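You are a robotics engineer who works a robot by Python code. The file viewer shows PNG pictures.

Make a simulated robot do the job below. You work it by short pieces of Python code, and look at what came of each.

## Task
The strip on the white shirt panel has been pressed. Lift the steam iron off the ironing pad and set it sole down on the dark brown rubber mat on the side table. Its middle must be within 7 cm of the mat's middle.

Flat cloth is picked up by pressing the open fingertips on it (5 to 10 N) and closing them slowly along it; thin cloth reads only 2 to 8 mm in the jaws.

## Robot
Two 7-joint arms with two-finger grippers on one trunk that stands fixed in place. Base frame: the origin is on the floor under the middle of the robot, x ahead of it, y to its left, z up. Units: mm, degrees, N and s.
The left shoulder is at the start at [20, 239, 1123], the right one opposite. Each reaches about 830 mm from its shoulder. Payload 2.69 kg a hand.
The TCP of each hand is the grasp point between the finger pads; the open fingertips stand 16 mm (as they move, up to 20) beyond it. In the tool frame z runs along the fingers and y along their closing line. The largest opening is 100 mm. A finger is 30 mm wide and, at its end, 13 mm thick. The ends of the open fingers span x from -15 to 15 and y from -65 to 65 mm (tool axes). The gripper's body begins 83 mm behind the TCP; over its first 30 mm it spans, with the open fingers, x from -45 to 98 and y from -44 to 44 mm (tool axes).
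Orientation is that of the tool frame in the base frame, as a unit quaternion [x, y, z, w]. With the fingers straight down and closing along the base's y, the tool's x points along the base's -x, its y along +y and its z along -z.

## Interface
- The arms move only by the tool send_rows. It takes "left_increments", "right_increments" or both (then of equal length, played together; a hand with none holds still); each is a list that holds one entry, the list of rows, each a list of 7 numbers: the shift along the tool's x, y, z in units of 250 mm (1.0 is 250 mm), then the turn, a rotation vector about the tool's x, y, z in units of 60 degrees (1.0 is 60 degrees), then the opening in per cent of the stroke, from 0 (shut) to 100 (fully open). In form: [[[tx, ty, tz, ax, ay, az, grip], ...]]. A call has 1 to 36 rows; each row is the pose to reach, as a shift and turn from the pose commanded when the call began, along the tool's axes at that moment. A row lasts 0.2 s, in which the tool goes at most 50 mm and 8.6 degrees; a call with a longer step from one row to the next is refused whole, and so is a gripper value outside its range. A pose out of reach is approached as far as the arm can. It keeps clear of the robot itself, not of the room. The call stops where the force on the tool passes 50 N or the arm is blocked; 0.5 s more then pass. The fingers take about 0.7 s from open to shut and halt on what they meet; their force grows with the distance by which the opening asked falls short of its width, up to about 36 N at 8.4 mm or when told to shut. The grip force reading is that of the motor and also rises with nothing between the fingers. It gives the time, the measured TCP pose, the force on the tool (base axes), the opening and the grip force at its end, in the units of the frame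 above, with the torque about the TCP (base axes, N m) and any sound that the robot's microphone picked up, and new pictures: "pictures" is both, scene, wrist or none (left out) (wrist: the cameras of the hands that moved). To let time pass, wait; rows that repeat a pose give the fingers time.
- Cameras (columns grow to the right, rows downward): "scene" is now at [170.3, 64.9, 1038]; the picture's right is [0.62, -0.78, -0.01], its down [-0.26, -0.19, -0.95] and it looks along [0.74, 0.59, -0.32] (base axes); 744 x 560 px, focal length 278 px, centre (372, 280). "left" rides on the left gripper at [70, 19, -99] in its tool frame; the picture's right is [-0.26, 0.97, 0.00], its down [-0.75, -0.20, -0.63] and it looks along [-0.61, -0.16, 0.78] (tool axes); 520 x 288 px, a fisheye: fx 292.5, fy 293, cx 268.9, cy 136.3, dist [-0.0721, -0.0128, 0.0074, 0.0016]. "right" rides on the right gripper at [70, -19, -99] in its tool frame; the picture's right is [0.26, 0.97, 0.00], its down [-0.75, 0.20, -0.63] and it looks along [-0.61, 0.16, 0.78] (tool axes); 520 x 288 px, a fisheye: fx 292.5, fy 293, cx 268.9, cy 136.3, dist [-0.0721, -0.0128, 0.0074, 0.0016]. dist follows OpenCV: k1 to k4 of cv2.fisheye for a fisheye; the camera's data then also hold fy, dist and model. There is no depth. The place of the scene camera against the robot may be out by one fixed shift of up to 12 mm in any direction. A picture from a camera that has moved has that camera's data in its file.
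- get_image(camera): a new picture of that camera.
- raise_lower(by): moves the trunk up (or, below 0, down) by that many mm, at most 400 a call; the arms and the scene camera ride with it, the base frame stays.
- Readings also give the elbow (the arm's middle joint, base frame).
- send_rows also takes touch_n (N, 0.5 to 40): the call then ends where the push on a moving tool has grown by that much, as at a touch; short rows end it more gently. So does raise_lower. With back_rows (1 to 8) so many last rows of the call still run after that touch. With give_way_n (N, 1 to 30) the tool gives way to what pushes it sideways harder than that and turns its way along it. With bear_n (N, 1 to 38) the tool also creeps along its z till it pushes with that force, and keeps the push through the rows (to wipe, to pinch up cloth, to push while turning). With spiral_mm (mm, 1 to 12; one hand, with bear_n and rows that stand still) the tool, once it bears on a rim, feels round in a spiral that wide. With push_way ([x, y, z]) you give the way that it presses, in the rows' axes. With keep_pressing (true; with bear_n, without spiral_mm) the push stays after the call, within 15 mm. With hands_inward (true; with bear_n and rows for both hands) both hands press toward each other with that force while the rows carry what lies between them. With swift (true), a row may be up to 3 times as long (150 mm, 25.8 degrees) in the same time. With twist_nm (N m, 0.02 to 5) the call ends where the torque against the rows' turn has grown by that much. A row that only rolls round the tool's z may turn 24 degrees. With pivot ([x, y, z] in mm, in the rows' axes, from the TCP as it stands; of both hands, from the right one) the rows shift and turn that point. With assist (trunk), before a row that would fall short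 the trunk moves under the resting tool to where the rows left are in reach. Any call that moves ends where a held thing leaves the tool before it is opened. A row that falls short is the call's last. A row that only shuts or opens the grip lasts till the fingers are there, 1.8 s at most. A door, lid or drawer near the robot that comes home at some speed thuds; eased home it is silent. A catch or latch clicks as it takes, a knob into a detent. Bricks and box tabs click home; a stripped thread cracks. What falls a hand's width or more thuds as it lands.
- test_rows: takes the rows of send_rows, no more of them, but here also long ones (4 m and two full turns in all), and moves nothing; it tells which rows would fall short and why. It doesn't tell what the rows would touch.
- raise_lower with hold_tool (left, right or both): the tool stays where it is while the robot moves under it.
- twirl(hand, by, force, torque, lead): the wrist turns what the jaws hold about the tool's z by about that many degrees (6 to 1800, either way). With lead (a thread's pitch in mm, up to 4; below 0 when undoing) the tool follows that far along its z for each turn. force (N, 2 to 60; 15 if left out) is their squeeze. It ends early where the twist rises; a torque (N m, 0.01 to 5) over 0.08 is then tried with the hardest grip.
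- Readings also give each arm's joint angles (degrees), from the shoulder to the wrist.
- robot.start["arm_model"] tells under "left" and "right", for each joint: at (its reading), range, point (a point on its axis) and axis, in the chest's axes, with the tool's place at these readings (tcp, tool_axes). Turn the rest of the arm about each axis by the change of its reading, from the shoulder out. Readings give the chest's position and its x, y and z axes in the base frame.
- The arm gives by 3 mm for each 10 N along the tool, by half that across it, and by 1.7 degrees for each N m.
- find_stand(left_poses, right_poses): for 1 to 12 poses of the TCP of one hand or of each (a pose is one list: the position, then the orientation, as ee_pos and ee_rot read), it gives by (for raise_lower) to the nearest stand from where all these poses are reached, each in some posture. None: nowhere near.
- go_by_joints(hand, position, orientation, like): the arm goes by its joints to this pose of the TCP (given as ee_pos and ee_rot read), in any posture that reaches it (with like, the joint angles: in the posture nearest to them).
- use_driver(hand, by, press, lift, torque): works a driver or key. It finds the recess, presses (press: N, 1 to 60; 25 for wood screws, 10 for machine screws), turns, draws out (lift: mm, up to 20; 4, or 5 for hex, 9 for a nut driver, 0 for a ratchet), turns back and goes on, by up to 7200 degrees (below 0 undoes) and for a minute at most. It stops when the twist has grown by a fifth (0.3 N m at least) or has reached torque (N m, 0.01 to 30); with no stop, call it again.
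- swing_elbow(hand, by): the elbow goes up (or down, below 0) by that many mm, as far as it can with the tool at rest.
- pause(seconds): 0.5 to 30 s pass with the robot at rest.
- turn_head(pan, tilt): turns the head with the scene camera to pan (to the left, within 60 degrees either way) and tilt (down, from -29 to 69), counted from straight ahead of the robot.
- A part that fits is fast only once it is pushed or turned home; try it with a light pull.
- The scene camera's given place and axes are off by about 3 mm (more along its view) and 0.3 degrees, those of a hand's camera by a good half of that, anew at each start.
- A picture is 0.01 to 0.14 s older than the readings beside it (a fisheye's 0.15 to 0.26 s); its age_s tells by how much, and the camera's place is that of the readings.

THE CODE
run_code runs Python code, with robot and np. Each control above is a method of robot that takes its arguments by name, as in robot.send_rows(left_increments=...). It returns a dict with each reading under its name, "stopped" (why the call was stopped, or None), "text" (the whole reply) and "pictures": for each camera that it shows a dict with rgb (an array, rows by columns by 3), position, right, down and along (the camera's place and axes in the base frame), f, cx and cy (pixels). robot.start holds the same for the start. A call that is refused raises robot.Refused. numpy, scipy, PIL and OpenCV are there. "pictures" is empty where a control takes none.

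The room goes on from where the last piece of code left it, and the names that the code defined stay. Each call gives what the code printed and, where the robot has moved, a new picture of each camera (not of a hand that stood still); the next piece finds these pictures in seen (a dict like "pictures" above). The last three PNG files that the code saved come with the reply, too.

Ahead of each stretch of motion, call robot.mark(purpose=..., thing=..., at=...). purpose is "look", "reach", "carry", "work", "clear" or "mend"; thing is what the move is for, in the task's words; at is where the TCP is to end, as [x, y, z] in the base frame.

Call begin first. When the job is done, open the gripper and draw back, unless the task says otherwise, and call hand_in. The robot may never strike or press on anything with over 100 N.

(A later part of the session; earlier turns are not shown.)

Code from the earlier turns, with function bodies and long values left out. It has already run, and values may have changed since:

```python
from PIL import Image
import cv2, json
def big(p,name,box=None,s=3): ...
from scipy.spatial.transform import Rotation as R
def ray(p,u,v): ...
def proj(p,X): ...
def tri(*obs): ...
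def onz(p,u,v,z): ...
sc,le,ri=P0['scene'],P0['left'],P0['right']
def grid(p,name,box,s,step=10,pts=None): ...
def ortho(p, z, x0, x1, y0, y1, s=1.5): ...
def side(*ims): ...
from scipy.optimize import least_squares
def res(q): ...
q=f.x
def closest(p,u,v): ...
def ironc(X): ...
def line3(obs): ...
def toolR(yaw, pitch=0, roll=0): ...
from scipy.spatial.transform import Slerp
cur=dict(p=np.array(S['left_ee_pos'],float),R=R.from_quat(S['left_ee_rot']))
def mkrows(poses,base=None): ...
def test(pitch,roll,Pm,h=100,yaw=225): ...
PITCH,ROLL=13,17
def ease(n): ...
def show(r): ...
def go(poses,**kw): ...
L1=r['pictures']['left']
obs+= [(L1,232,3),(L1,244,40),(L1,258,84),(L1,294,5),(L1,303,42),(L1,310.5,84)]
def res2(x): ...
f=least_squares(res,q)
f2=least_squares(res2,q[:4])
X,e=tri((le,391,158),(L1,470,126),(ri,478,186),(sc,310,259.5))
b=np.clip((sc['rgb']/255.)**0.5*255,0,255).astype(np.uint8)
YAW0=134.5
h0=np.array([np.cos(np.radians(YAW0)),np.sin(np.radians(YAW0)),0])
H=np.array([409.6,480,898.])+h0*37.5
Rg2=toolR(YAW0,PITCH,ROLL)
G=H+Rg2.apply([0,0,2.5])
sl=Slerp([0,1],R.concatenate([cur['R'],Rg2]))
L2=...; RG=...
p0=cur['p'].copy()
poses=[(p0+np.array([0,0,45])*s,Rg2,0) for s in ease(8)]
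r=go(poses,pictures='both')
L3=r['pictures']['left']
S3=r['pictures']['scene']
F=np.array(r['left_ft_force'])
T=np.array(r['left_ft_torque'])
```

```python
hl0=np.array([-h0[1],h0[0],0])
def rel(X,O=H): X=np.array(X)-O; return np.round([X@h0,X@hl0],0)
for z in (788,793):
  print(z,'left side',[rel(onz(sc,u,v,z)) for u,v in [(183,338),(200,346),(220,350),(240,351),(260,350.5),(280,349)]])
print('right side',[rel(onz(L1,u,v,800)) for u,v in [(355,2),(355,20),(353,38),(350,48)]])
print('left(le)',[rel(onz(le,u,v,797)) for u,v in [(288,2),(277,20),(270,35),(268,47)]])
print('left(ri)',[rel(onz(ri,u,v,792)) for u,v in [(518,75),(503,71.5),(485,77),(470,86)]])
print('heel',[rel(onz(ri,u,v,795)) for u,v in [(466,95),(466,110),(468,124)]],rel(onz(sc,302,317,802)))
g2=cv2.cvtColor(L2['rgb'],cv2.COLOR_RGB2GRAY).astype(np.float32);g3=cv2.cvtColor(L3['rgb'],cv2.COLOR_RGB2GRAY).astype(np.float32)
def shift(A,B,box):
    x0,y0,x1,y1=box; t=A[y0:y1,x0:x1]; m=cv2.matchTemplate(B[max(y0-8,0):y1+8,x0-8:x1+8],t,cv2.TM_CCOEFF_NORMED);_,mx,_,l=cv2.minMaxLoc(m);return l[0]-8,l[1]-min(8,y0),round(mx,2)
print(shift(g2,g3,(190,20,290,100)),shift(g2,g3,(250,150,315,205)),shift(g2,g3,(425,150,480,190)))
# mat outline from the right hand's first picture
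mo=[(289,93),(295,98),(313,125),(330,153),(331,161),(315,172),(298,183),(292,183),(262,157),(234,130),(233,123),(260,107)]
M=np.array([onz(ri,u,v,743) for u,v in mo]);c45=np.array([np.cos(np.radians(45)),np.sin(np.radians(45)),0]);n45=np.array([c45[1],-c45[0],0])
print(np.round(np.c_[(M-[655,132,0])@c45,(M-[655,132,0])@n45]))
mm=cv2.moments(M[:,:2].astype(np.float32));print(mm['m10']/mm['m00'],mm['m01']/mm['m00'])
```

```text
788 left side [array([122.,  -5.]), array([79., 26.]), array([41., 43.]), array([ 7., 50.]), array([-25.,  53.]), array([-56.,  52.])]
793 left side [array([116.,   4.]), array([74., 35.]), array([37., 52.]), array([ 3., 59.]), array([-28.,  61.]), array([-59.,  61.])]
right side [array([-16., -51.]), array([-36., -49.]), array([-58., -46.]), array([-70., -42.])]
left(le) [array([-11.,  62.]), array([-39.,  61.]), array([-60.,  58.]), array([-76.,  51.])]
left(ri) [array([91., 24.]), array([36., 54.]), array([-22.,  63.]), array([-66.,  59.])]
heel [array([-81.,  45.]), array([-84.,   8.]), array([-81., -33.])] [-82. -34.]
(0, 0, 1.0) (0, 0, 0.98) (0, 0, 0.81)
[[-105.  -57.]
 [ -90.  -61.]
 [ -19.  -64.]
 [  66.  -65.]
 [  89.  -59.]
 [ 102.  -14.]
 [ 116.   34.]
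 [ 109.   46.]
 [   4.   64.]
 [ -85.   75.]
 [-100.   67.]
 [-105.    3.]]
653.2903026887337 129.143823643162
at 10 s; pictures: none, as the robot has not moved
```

```python
YAW1=227
h1=np.array([np.cos(np.radians(YAW1)),np.sin(np.radians(YAW1)),0]);l1=np.array([-h1[1],h1[0],0])
Rp=toolR(YAW1,PITCH,ROLL)
Pm=np.array([654,131,848.])-19*h1-5*l1+Rp.apply([0,0,2.5]); print(Pm)
def ss(x): x=np.clip(x,0,1); return 0.5-0.5*np.cos(np.pi*x)
p0=cur['p'].copy(); N=28; poses=[]
for i in range(1,N+1):
    t=i/N; s=ss((t-0.02)/0.86)
    p=p0+(Pm-p0)*s; p[2]=p0[2]+25*ss(t/0.22)-(p0[2]+25-905)*ss((t-0.68)/0.32)
    poses.append((p,toolR(YAW0+(YAW1-YAW0)*s,PITCH,ROLL),0))
print(np.round([p for p,_,_ in poses]))
tt=robot.test_rows(left_increments=[mkrows(poses+[(Pm+[0,0,20],Rp,0),(Pm+[0,0,-12],Rp,0)])])['text'];print(tt)
if tt.startswith('every row'):
    robot.mark(purpose='carry',thing='steam iron',at=[float(x) for x in Pm])
    r=go(poses,pictures='both')
    L4=r['pictures']['left']; S4=r['pictures']['scene']; R4=r
    RR4=robot.get_image(camera='right')['pictures']['right']
    grid(S4,'a.png',(400,200,680,460),5)
    grid(RR4,'b.png',(160,10,400,270),5)
```

```text
[664.20560784 148.23129287 845.67051318]
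[[383. 506. 942.]
 [386. 503. 947.]
 [390. 497. 953.]
 [397. 488. 959.]
 [406. 477. 964.]
 [417. 463. 966.]
 [430. 446. 966.]
 [444. 428. 966.]
 [460. 408. 966.]
 [477. 387. 966.]
 [495. 364. 966.]
 [513. 341. 966.]
 [531. 318. 966.]
 [549. 295. 966.]
 [567. 272. 966.]
 [584. 250. 966.]
 [600. 230. 966.]
 [615. 211. 966.]
 [628. 194. 966.]
 [639. 180. 964.]
 [649. 168. 959.]
 [656. 159. 951.]
 [661. 152. 941.]
 [664. 149. 930.]
 [664. 148. 920.]
 [664. 148. 912.]
 [664. 148. 907.]
 [664. 148. 905.]]
every row is in reach
time_s: 17.2
left_ee_pos: [662.3, 147.7, 905.8]
left_ee_rot: [-0.406, 0.895, -0.092, 0.159]
left_ft_force: [0.7, -1.3, -20.4]
left_ft_torque: [-0.02, 0.07, -0.16]
left_gripper_width: 25.8
left_grip_force: 33.9
left_joint angles: [119.8, -16.1, -10.1, 64.9, 25.4, -34.8, 42.5]
left_elbow: [305.0, 150.6, 1250.1]
right_ee_pos: [367.1, 13.5, 1091.0]
right_ee_rot: [0.0, 1.0, -0.001, -0.001]
right_ft_force: [-0.8, -0.1, -0.3]
right_ft_torque: [0.01, 0.01, 0.01]
right_gripper_width: 100.0
right_grip_force: 0.1
right_joint angles: [129.6, 11.9, 78.7, 99.0, 127.1, 83.2, -99.1]
right_elbow: [271.1, -277.4, 1321.5]
left joints allow a turn about the tool's z of: [260.0, -30.0]
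trunk travel left (down, up): [-350.0, 340.0]
chest position: [21.5, 0.3, 1119.1]
chest axes: [[0.9998, 0.0, -0.0193], [0.0, 1.0, -0.0003], [0.0193, 0.0003, 0.9998]]
head pan, tilt: [38.3, 17.8]
at 17 s; pictures: scene, left, a.png, b.png
```

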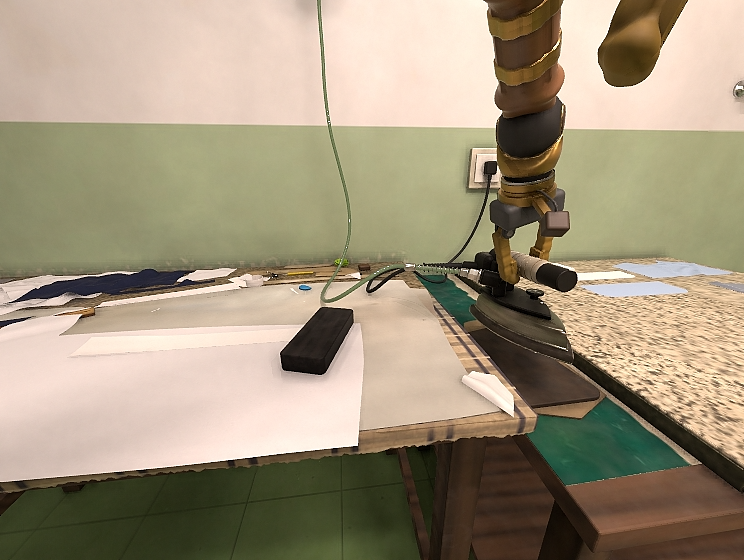

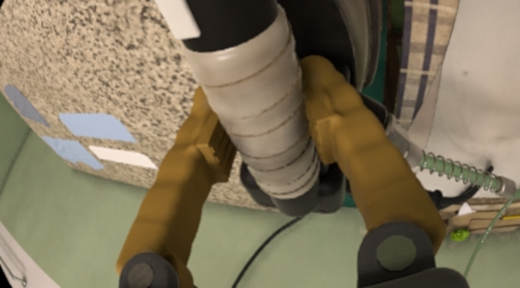

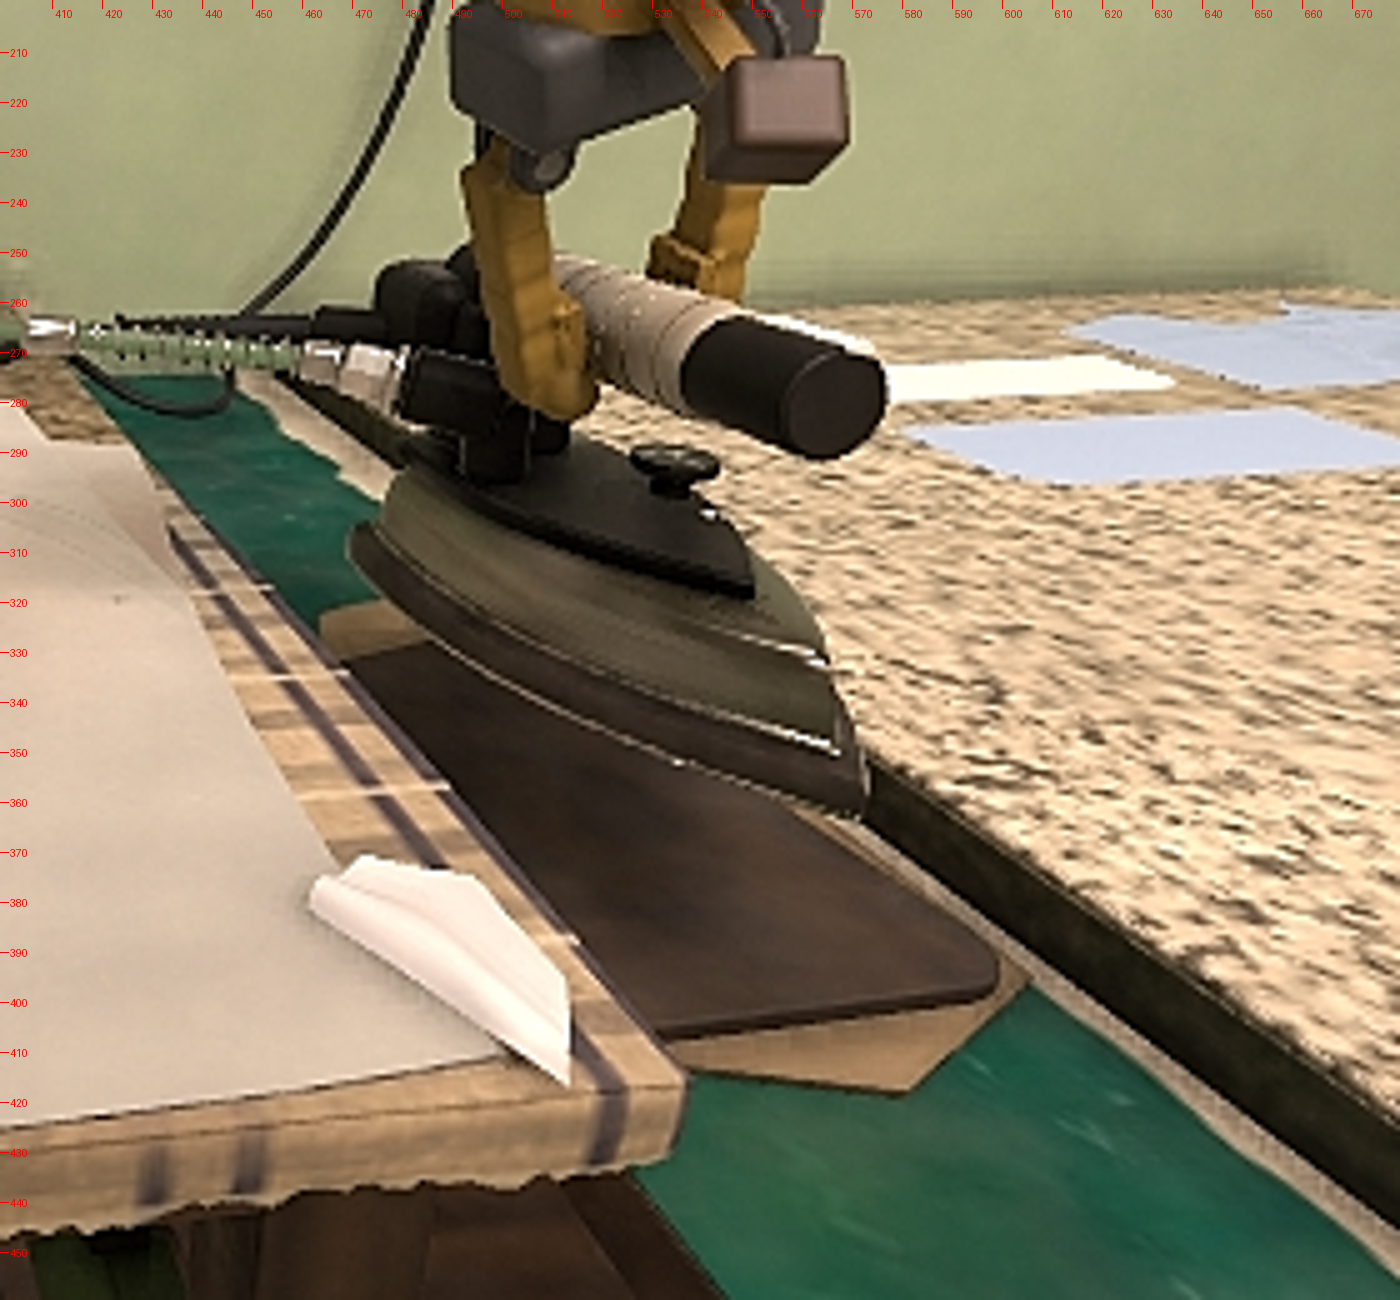

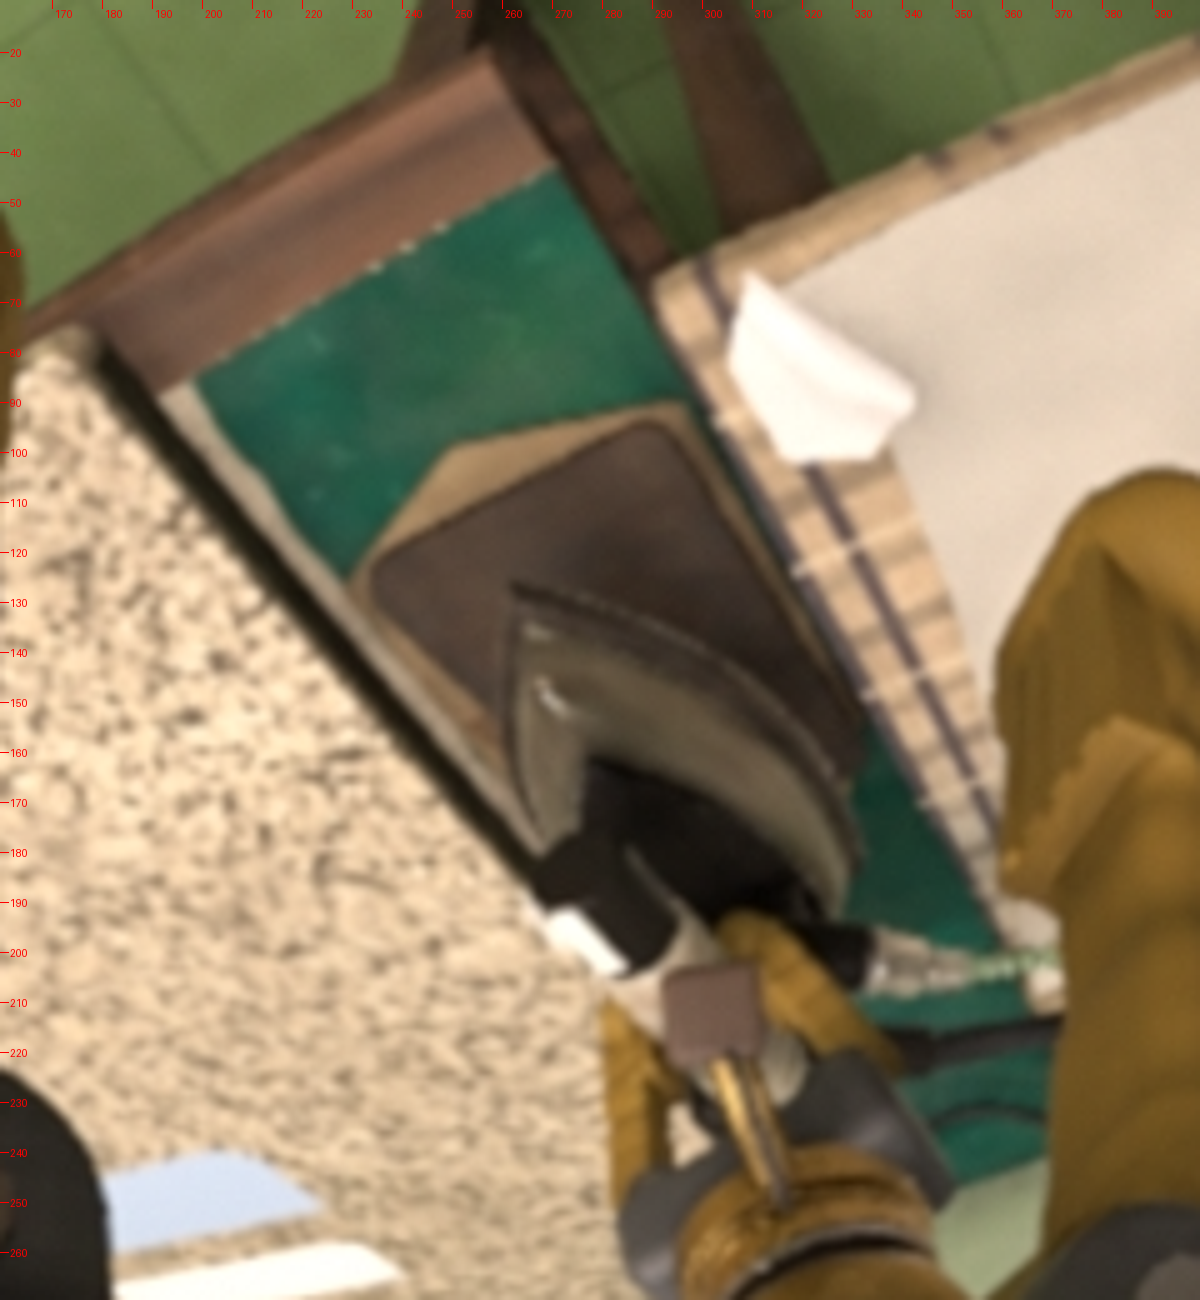

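```python
def ch(X): X=np.array(X); return np.round([(X-[654,130,0])@c45,(X-[654,130,0])@n45,X[2]])
X,e=tri((S4,571.5,363),(RR4,262.3,126.5));print('nose bottom',X,e,ch(X))
print('right side (R cam)',[ch(onz(RR4,u,v,803)) for u,v in [(280,130),(300,140),(320,158),(329,172),(332,182)]])
print('left side (R cam)',[ch(onz(RR4,u,v,812)) for u,v in [(260.5,140),(260.5,158),(265,175)]])
print('right side (scene)',[ch(onz(S4,u,v,803)) for u,v in [(571,363),(535,352),(500,335),(480,322),(469,310)]])
print('L cam sole',[ch(onz(L4,u,v,810)) for u,v in [(381,5),(381,40),(376,75)]],'edge',[ch(onz(L4,u,v,792)) for u,v in [(405,5),(402,50),(395,105)]])
print('hose low',onz(S4,326,303,795),'block far',onz(S4,321,307,818),onz(S4,353,309,818))
g4=cv2.cvtColor(L4['rgb'],cv2.COLOR_RGB2GRAY).astype(np.float32)
print(shift(g2,g4,(190,20,290,100)),shift(g2,g4,(250,150,315,205)))
print(np.degrees((R.from_quat(R4['left_ee_rot'])*(toolR(YAW1-YAW0)*toolR(0).inv()*R.from_quat(RG['left_ee_rot'])).inv()).as_rotvec()))
```

```text
nose bottom [573.9  55.8 813.2] [1.7, 1.7] [-109.   -4.  813.]
right side (R cam) [array([-80., -22., 803.]), array([-44., -42., 803.]), array([ 13., -55., 803.]), array([ 57., -56., 803.]), array([ 87., -51., 803.])]
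left side (R cam) [array([-84.,  13., 812.]), array([-49.,  34., 812.]), array([ -7.,  49., 812.])]
right side (scene) [array([-98.,   9., 803.]), array([-67., -21., 803.]), array([-15., -45., 803.]), array([ 32., -55., 803.]), array([ 83., -52., 803.])]
L cam sole [array([ 17., -58., 810.]), array([ 46., -58., 810.]), array([ 79., -55., 810.])] edge [array([ 25., -77., 792.]), array([ 66., -77., 792.]), array([131., -76., 792.])]
hose low [544.7 489.5 795. ] block far [490.  442.1 818. ] [519.6 387.4 818. ]
(1, 5, 0.78) (0, -1, 0.9)
[ 0.14970027  0.13748707 -0.200648  ]
at 17 s; pictures: none, as the robot has not moved
```

```python
ims=[]
for Lx in (L2,L4):
    b=np.clip((Lx['rgb']/255.)**0.6*255,0,255).astype(np.uint8); grid(dict(Lx,rgb=b),'t.png',(140,0,420,240),3,20); ims.append(Image.open('t.png').copy())
side(*ims).save('a.png')
import os; os.remove('t.png')
```

```text
at 17 s; pictures: a.png
```

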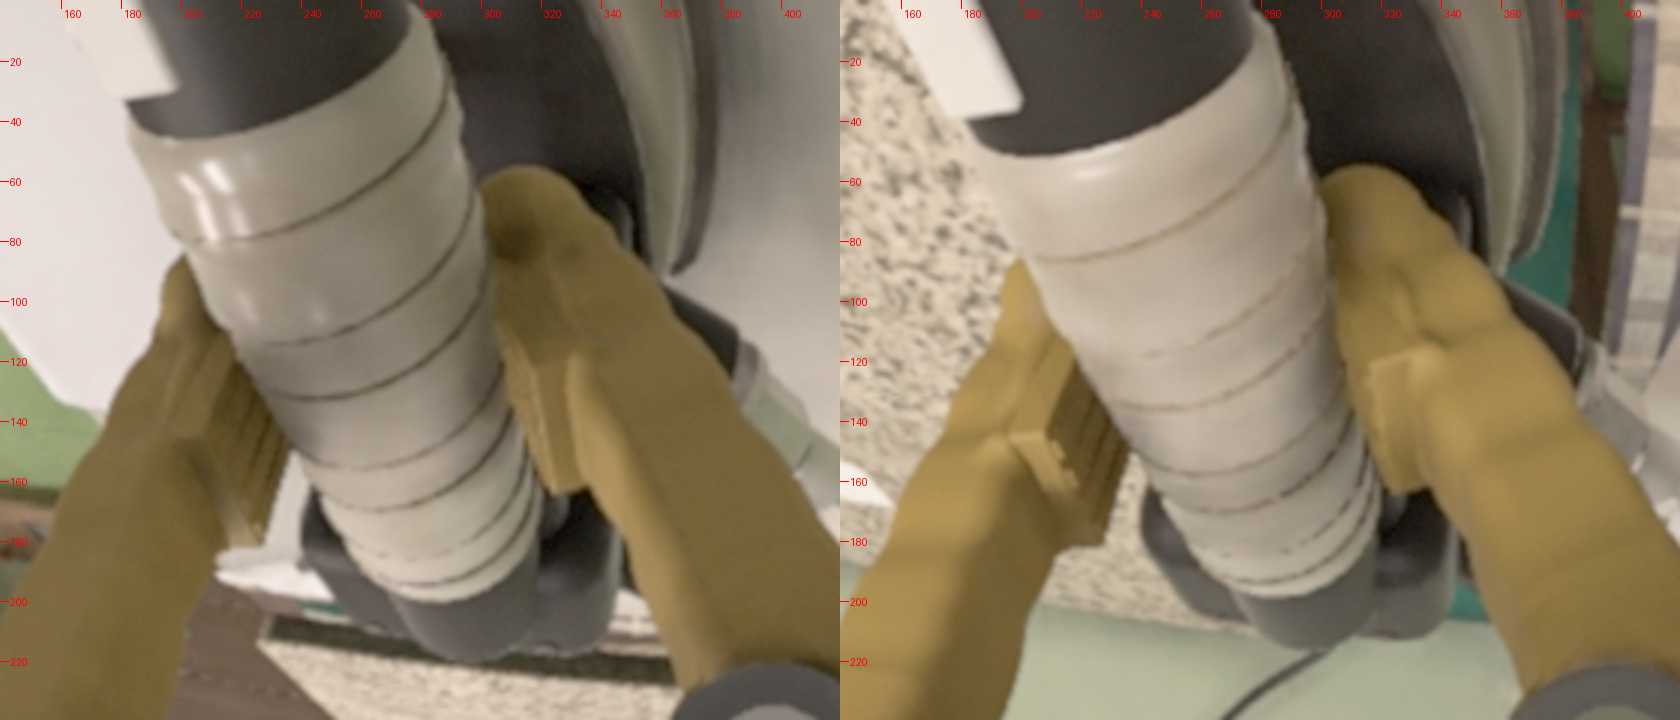

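```python
Rq=toolR(YAW1,PITCH+2,ROLL)
p0=cur['p'].copy(); tgt=np.array([665.5,148,0])
zs=[902,897,892,887,882,877,872,867,863,859.5,857]+list(np.arange(855,831,-1.5))
poses=[]
for z in zs:
    s=min(1,(905-z)/40); p=p0+(tgt-p0)*s; p[2]=z
    poses.append((p,toolR(YAW1,PITCH+2*s,ROLL),0))
tt=robot.test_rows(left_increments=[mkrows(poses)])['text'];print(len(poses),tt)
if tt.startswith('every row'):
    robot.mark(purpose='carry',thing='steam iron',at=[665.5,148,845])
    r=go(poses,touch_n=15,pictures='both')
    L5=r['pictures']['left']; S5=r['pictures']['scene']; R5=r
    RR5=robot.get_image(camera='right')['pictures']['right']
    grid(S5,'a.png',(400,200,680,460),5)
    grid(RR5,'b.png',(160,10,400,270),5)
```

```text
27 every row is in reach
time_s: 22.8
left_ee_pos: [663.4, 146.8, 844.7]
left_ee_rot: [-0.411, 0.891, -0.082, 0.174]
left_ft_force: [2.0, -0.7, -16.1]
left_ft_torque: [-0.08, 0.05, -0.05]
left_gripper_width: 25.8
left_grip_force: 33.9
left_joint angles: [112.2, -17.4, -11.7, 63.1, 25.0, -28.1, 44.8]
left_elbow: [318.8, 146.3, 1208.8]
right_ee_pos: [365.8, 11.9, 1090.0]
right_ee_rot: [0.0, 1.0, -0.001, -0.001]
right_ft_force: [0.4, -0.2, -1.4]
right_ft_torque: [0.0, -0.05, 0.0]
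right_gripper_width: 100.0
right_grip_force: 0.1
right_joint angles: [129.6, 12.1, 78.7, 99.3, 127.1, 83.0, -99.0]
right_elbow: [273.3, -277.0, 1317.6]
left joints allow a turn about the tool's z of: [260.0, -20.0]
trunk travel left (down, up): [-347.0, 343.0]
chest position: [21.1, 0.4, 1119.0]
chest axes: [[0.9998, 0.0, -0.0189], [0.0, 1.0, -0.0004], [0.0189, 0.0004, 0.9998]]
head pan, tilt: [38.3, 17.8]
stopped in row 25 (left hand): the force on the tool changed by as much as was asked; the commanded pose now lies on the row's line, as far along as the tool got
at 23 s; pictures: scene, left, a.png, b.png
```

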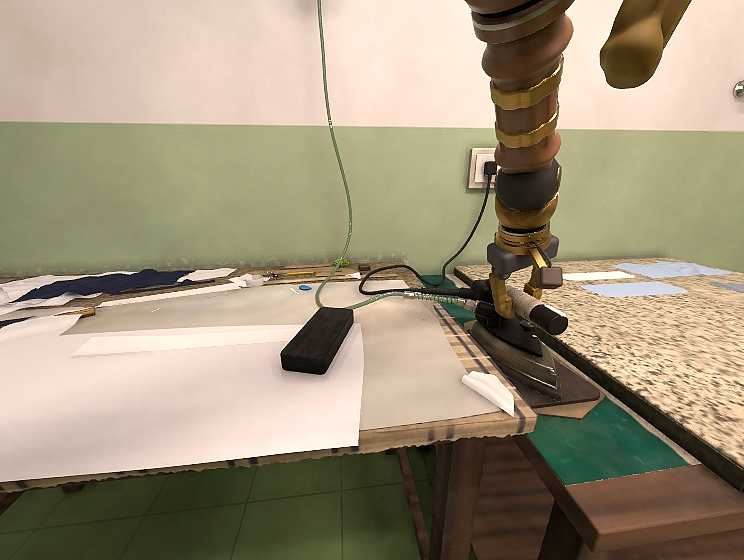

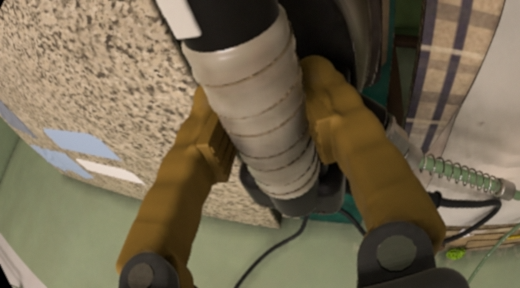

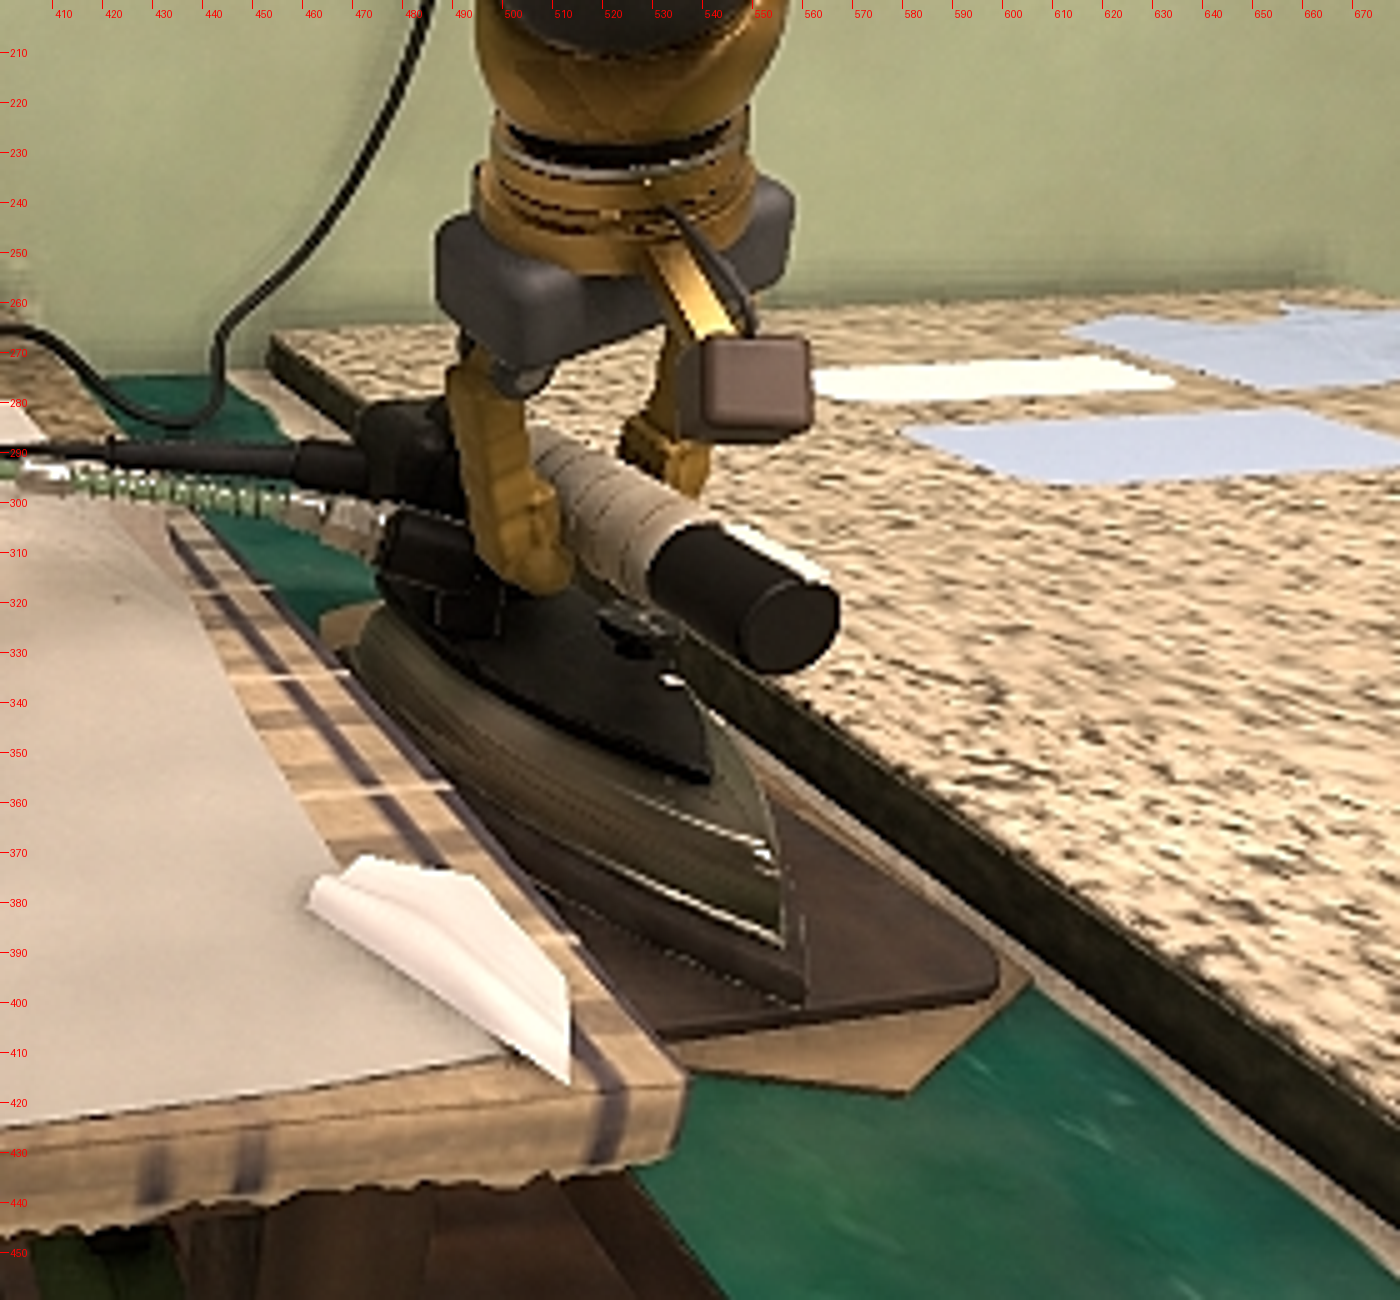

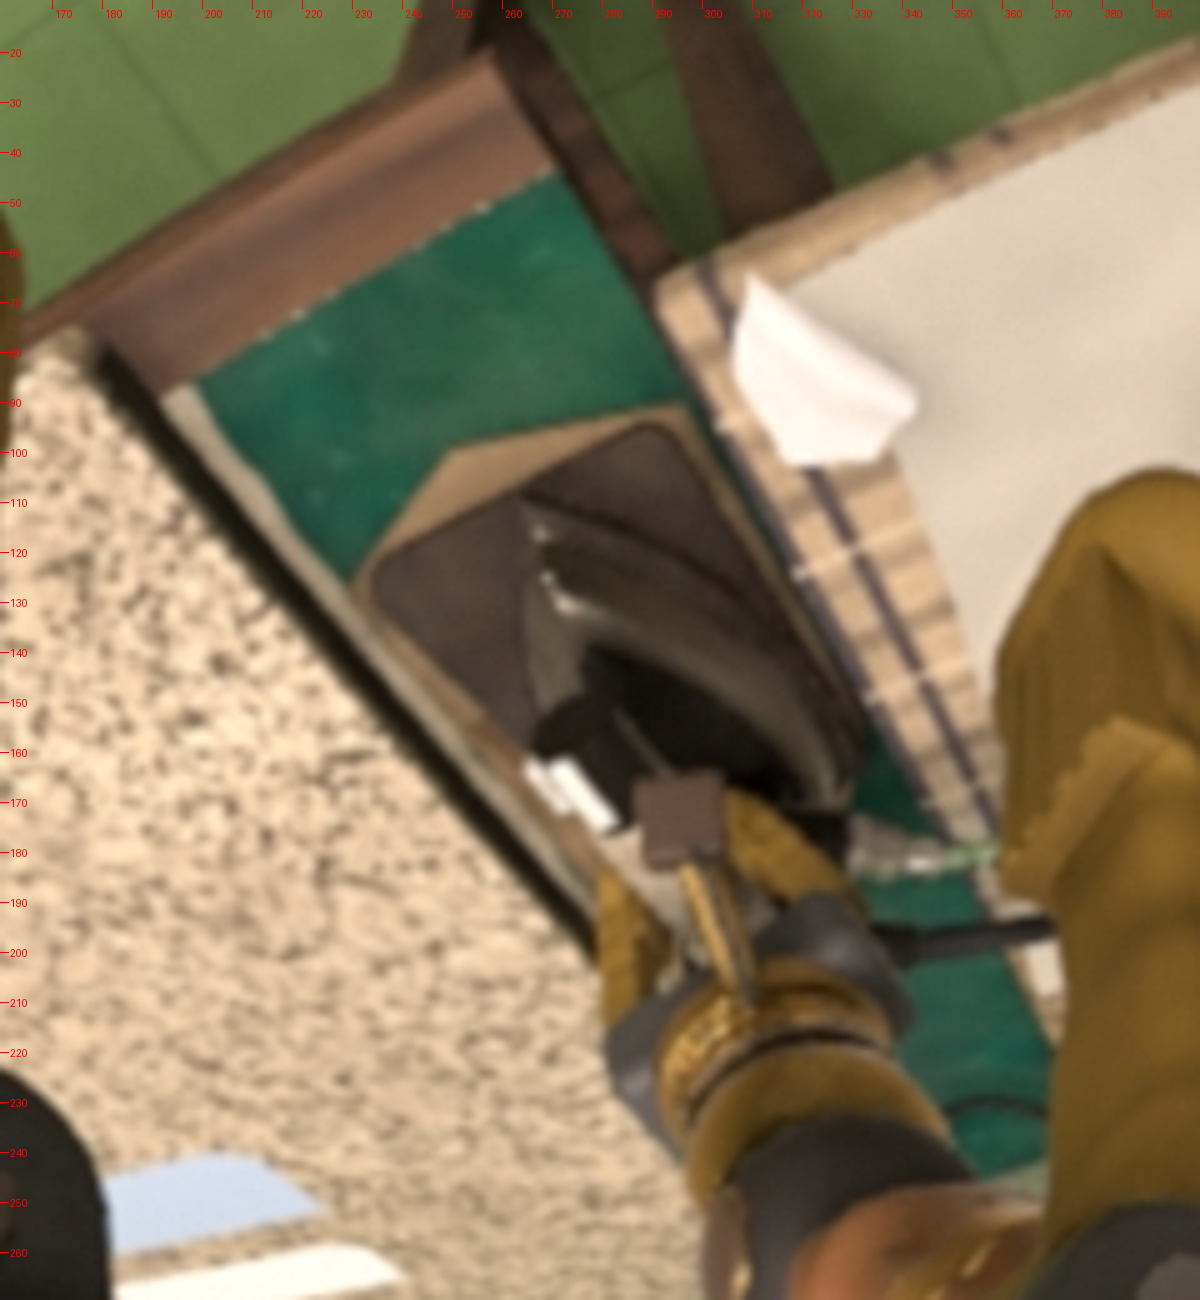

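```python
cur.update(p=np.array([665.5,148,844.7]),R=Rq)
p0=cur['p'].copy()
r=go([(p0+[0,0,-dz],Rq,0) for dz in (1.5,3,4.3,4.3)],pictures='none')
Fz=r['left_ft_force'][2]
if r['stopped'] is None and -9<Fz<12:
    p0=cur['p'].copy()
    poses=[(p0,Rq,g) for g in (22,30,42,54)]
    n=11
    for s in ease(n):
        dist=150*s
        poses.append((p0+Rq.apply([0,0,-dist])+np.array([-10,25,0])*ss((dist-60)/90),Rq,62+38*float(ss((dist-50)/100))))
    tt=robot.test_rows(left_increments=[mkrows(poses)])['text'];print(tt,poses[-1][0])
    if tt.startswith('every row'):
        robot.mark(purpose='clear',thing='steam iron',at=[float(x) for x in poses[-1][0]])
        r=go(poses,pictures='both')
        L6=r['pictures']['left']; S6=r['pictures']['scene']
        RR6=robot.get_image(camera='right')['pictures']['right']
        grid(S6,'a.png',(400,200,680,460),5)
        grid(RR6,'b.png',(160,10,400,270),5)
        grid(L6,'c.png',(0,0,520,288),3,20)
```

```text
time_s: 23.8
left_ee_pos: [663.3, 147.0, 844.4]
left_ee_rot: [-0.41, 0.891, -0.084, 0.176]
left_ft_force: [1.5, 1.4, -9.6]
left_ft_torque: [-0.15, 0.05, -0.01]
left_gripper_width: 25.8
left_grip_force: 34.2
left_joint angles: [112.1, -17.2, -11.5, 63.1, 25.0, -27.8, 44.5]
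left_elbow: [319.1, 149.8, 1210.2]
right_ee_pos: [364.0, 11.8, 1090.5]
right_ee_rot: [0.0, 1.0, -0.001, 0.0]
right_ft_force: [-0.2, -0.5, -0.2]
right_ft_torque: [0.03, -0.01, 0.01]
right_gripper_width: 100.0
right_grip_force: 0.1
right_joint angles: [129.6, 12.1, 78.7, 99.3, 127.0, 83.0, -99.0]
right_elbow: [273.3, -277.0, 1317.6]
left joints allow a turn about the tool's z of: [260.0, -20.0]
trunk travel left (down, up): [-347.0, 343.0]
chest position: [20.7, -0.9, 1118.8]
chest axes: [[0.9998, 0.0, -0.0182], [0.0, 1.0, -0.0004], [0.0182, 0.0004, 0.9998]]
head pan, tilt: [38.3, 17.8]
at 24 s; pictures: scene
```

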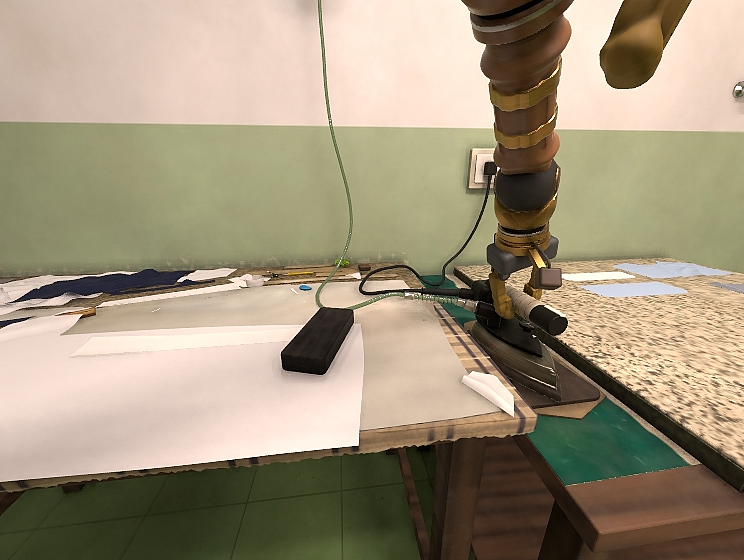

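```python
p0=cur['p'].copy()
poses=[(p0+[0,0,dz],Rq,g) for dz,g in ((-1.5,20),(-1.5,27),(0,38),(2,52))]
p1=p0+[0,0,3]
for s in ease(11):
    dist=150*s
    poses.append((p1+Rq.apply([0,0,-dist])+np.array([-10,25,0])*ss((dist-60)/90),Rq,62+38*float(ss((dist-50)/100))))
tt=robot.test_rows(left_increments=[mkrows(poses)])['text'];print(tt,poses[-1][0])
if tt.startswith('every row'):
    robot.mark(purpose='clear',thing='steam iron',at=[float(x) for x in poses[-1][0]])
    r=go(poses,pictures='both')
    L6=r['pictures']['left']; S6=r['pictures']['scene']
    RR6=robot.get_image(camera='right')['pictures']['right']
    grid(S6,'a.png',(400,200,680,460),5)
    grid(RR6,'b.png',(160,10,400,270),5)
    grid(L6,'c.png',(0,0,520,288),3,20)
```

```text
every row is in reach [598.04170349 173.49717015 981.95791924]
time_s: 28.1
left_ee_pos: [596.0, 173.3, 983.7]
left_ee_rot: [-0.411, 0.891, -0.083, 0.175]
left_ft_force: [-0.5, -0.1, 0.2]
left_ft_torque: [-0.01, 0.03, -0.01]
left_gripper_width: 99.0
left_grip_force: 0.0
left_joint angles: [139.8, -13.9, -4.1, 88.1, 20.7, -29.4, 42.0]
left_elbow: [246.7, 163.7, 1340.3]
right_ee_pos: [363.9, 11.4, 1091.0]
right_ee_rot: [0.0, 1.0, -0.001, 0.0]
right_ft_force: [0.1, 0.4, 0.3]
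right_ft_torque: [0.03, 0.01, 0.01]
right_gripper_width: 100.0
right_grip_force: 0.0
right_joint angles: [129.5, 12.0, 78.7, 99.1, 127.1, 83.2, -99.2]
right_elbow: [273.3, -277.0, 1317.6]
left joints allow a turn about the tool's z of: [270.0, -20.0]
trunk travel left (down, up): [-347.0, 343.0]
chest position: [19.9, -1.1, 1118.3]
chest axes: [[0.9998, 0.0, -0.0173], [0.0, 1.0, 0.0], [0.0173, 0.0, 0.9998]]
head pan, tilt: [38.3, 17.8]
at 28 s; pictures: scene, left, a.png, b.png, c.png
```

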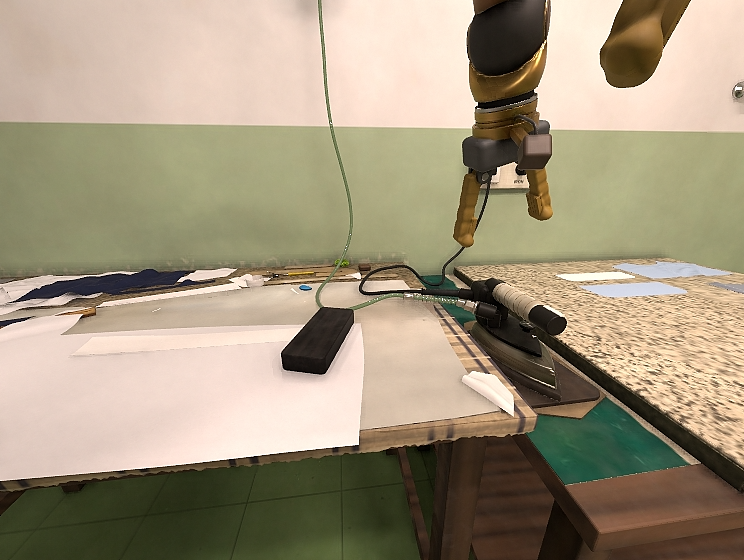

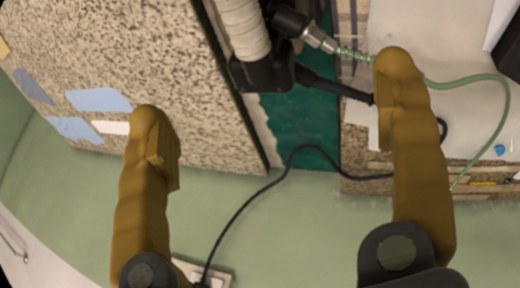

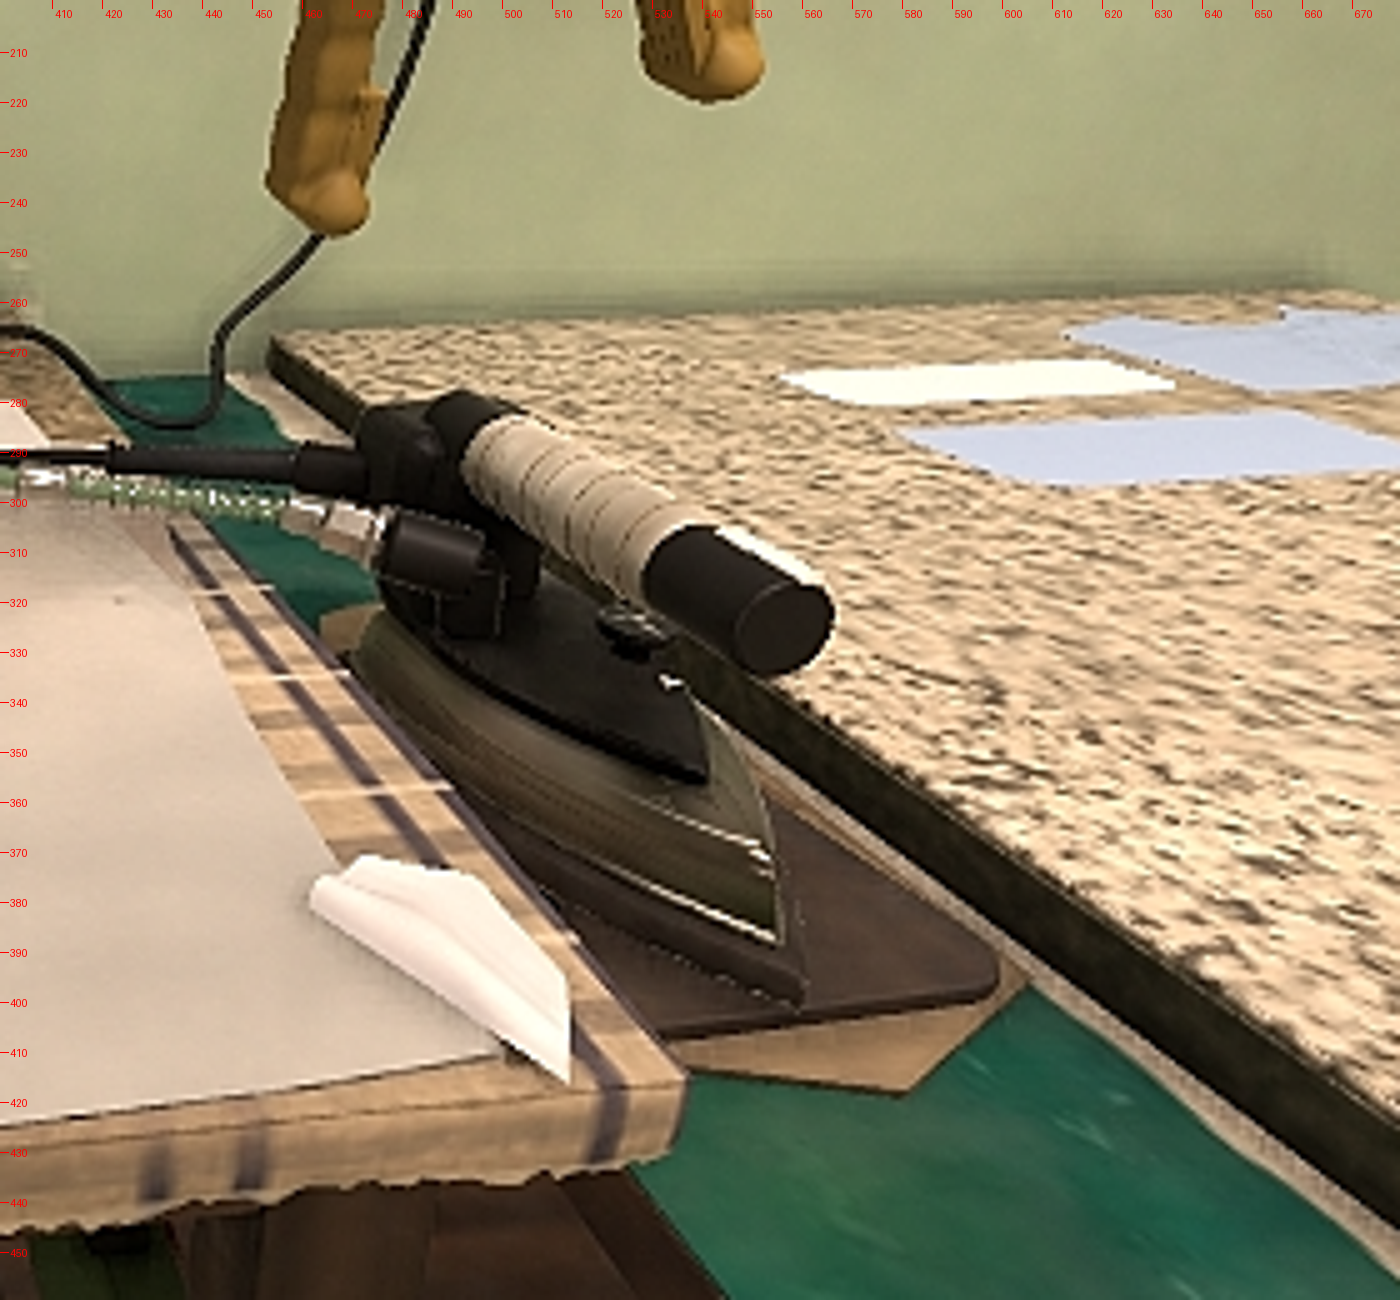

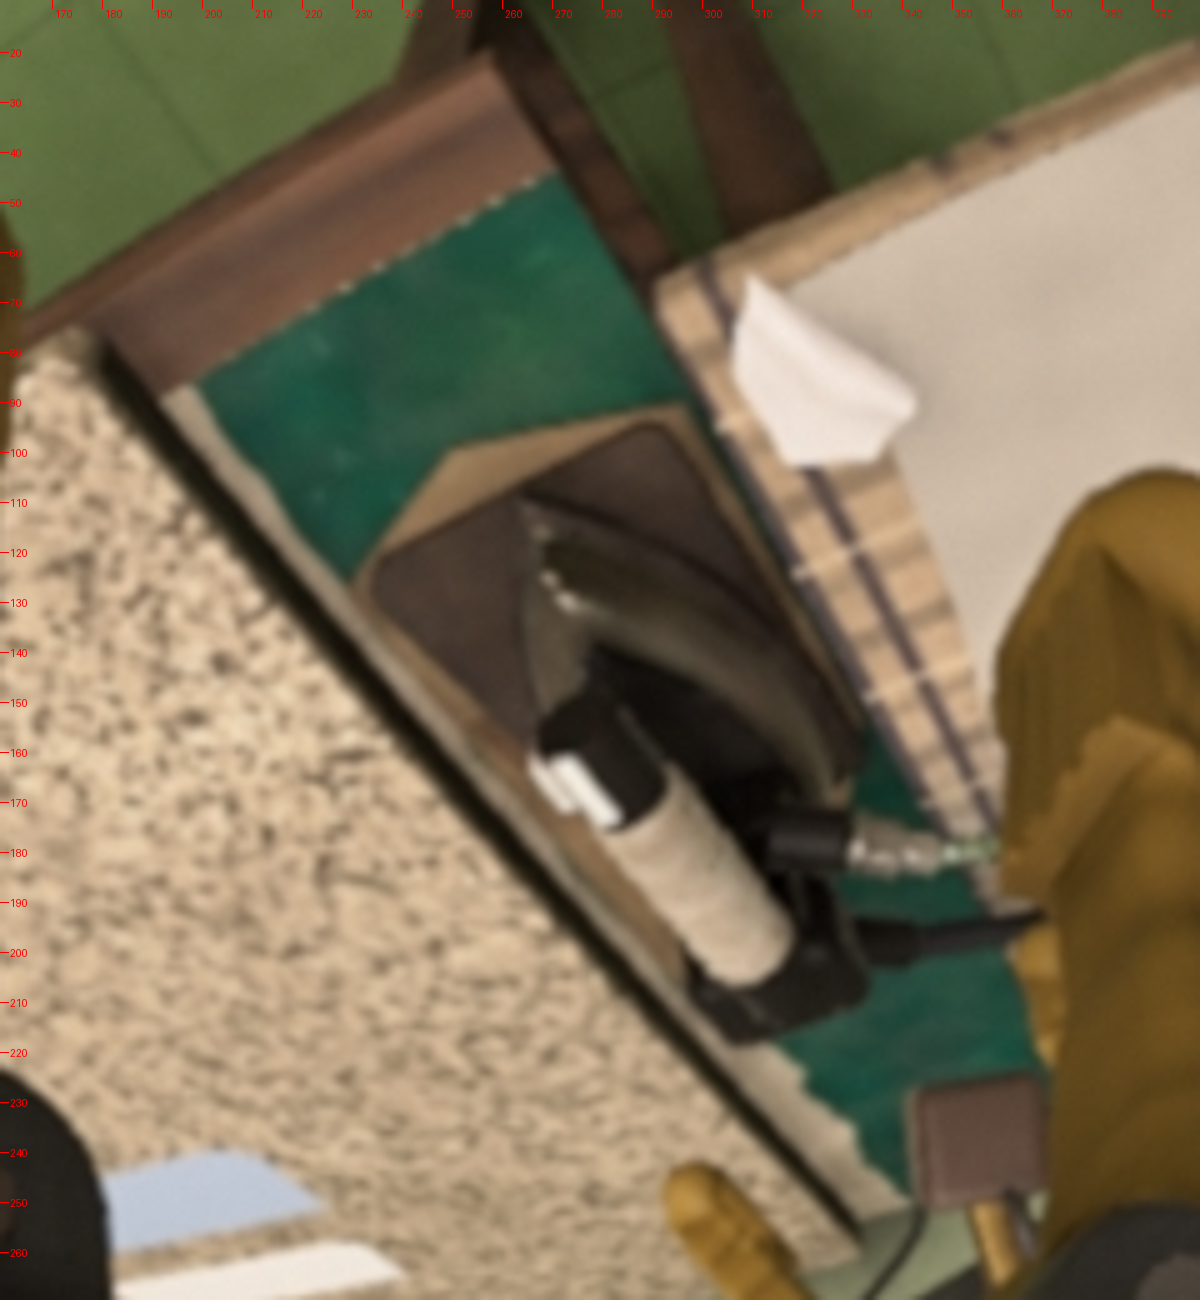

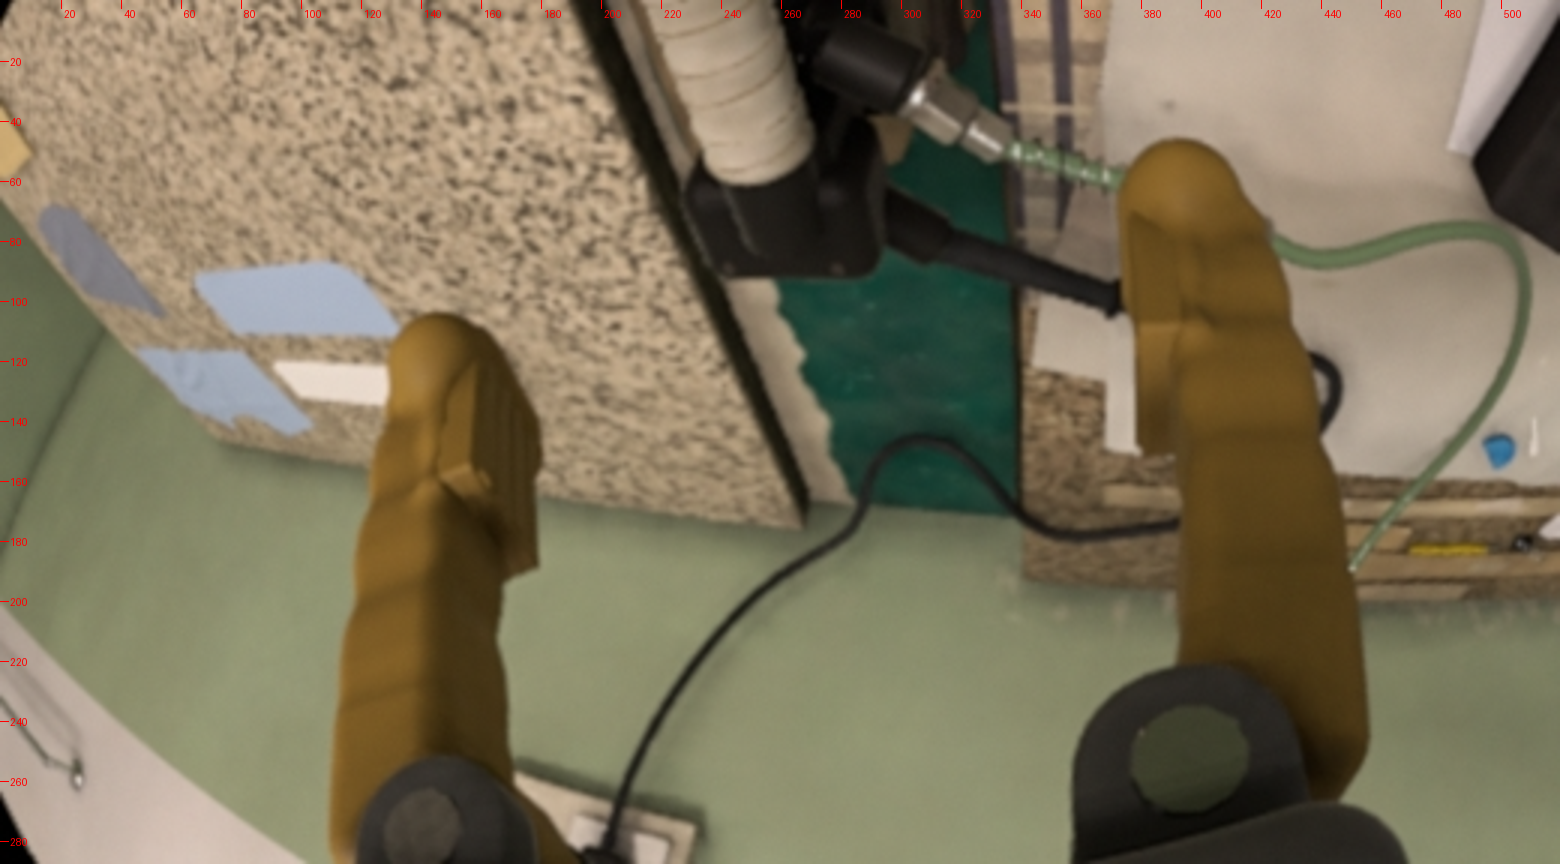

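```python
N_,e=tri((S6,560,401),(RR6,263.5,108));print('nose',N_,e,ch(N_))
mid=N_-101*h1;print('sole middle',mid,'off by',np.hypot(*(mid[:2]-[654,130])).round(1))
print('block corner before/after',onz(sc,324,376,790),onz(S6,324,374.5,790))
```

```text
nose [578.   57.6 748. ] [2.0, 2.0] [-105.   -3.  748.]
sole middle [646.88183437 131.46672386 748.        ] off by 7.3
block corner before/after [380.9 319.1 790. ] [379.7 317.3 790. ]
at 28 s; pictures: none, as the robot has not moved
```

Request:
hand_in()

```text
Handed in.
```

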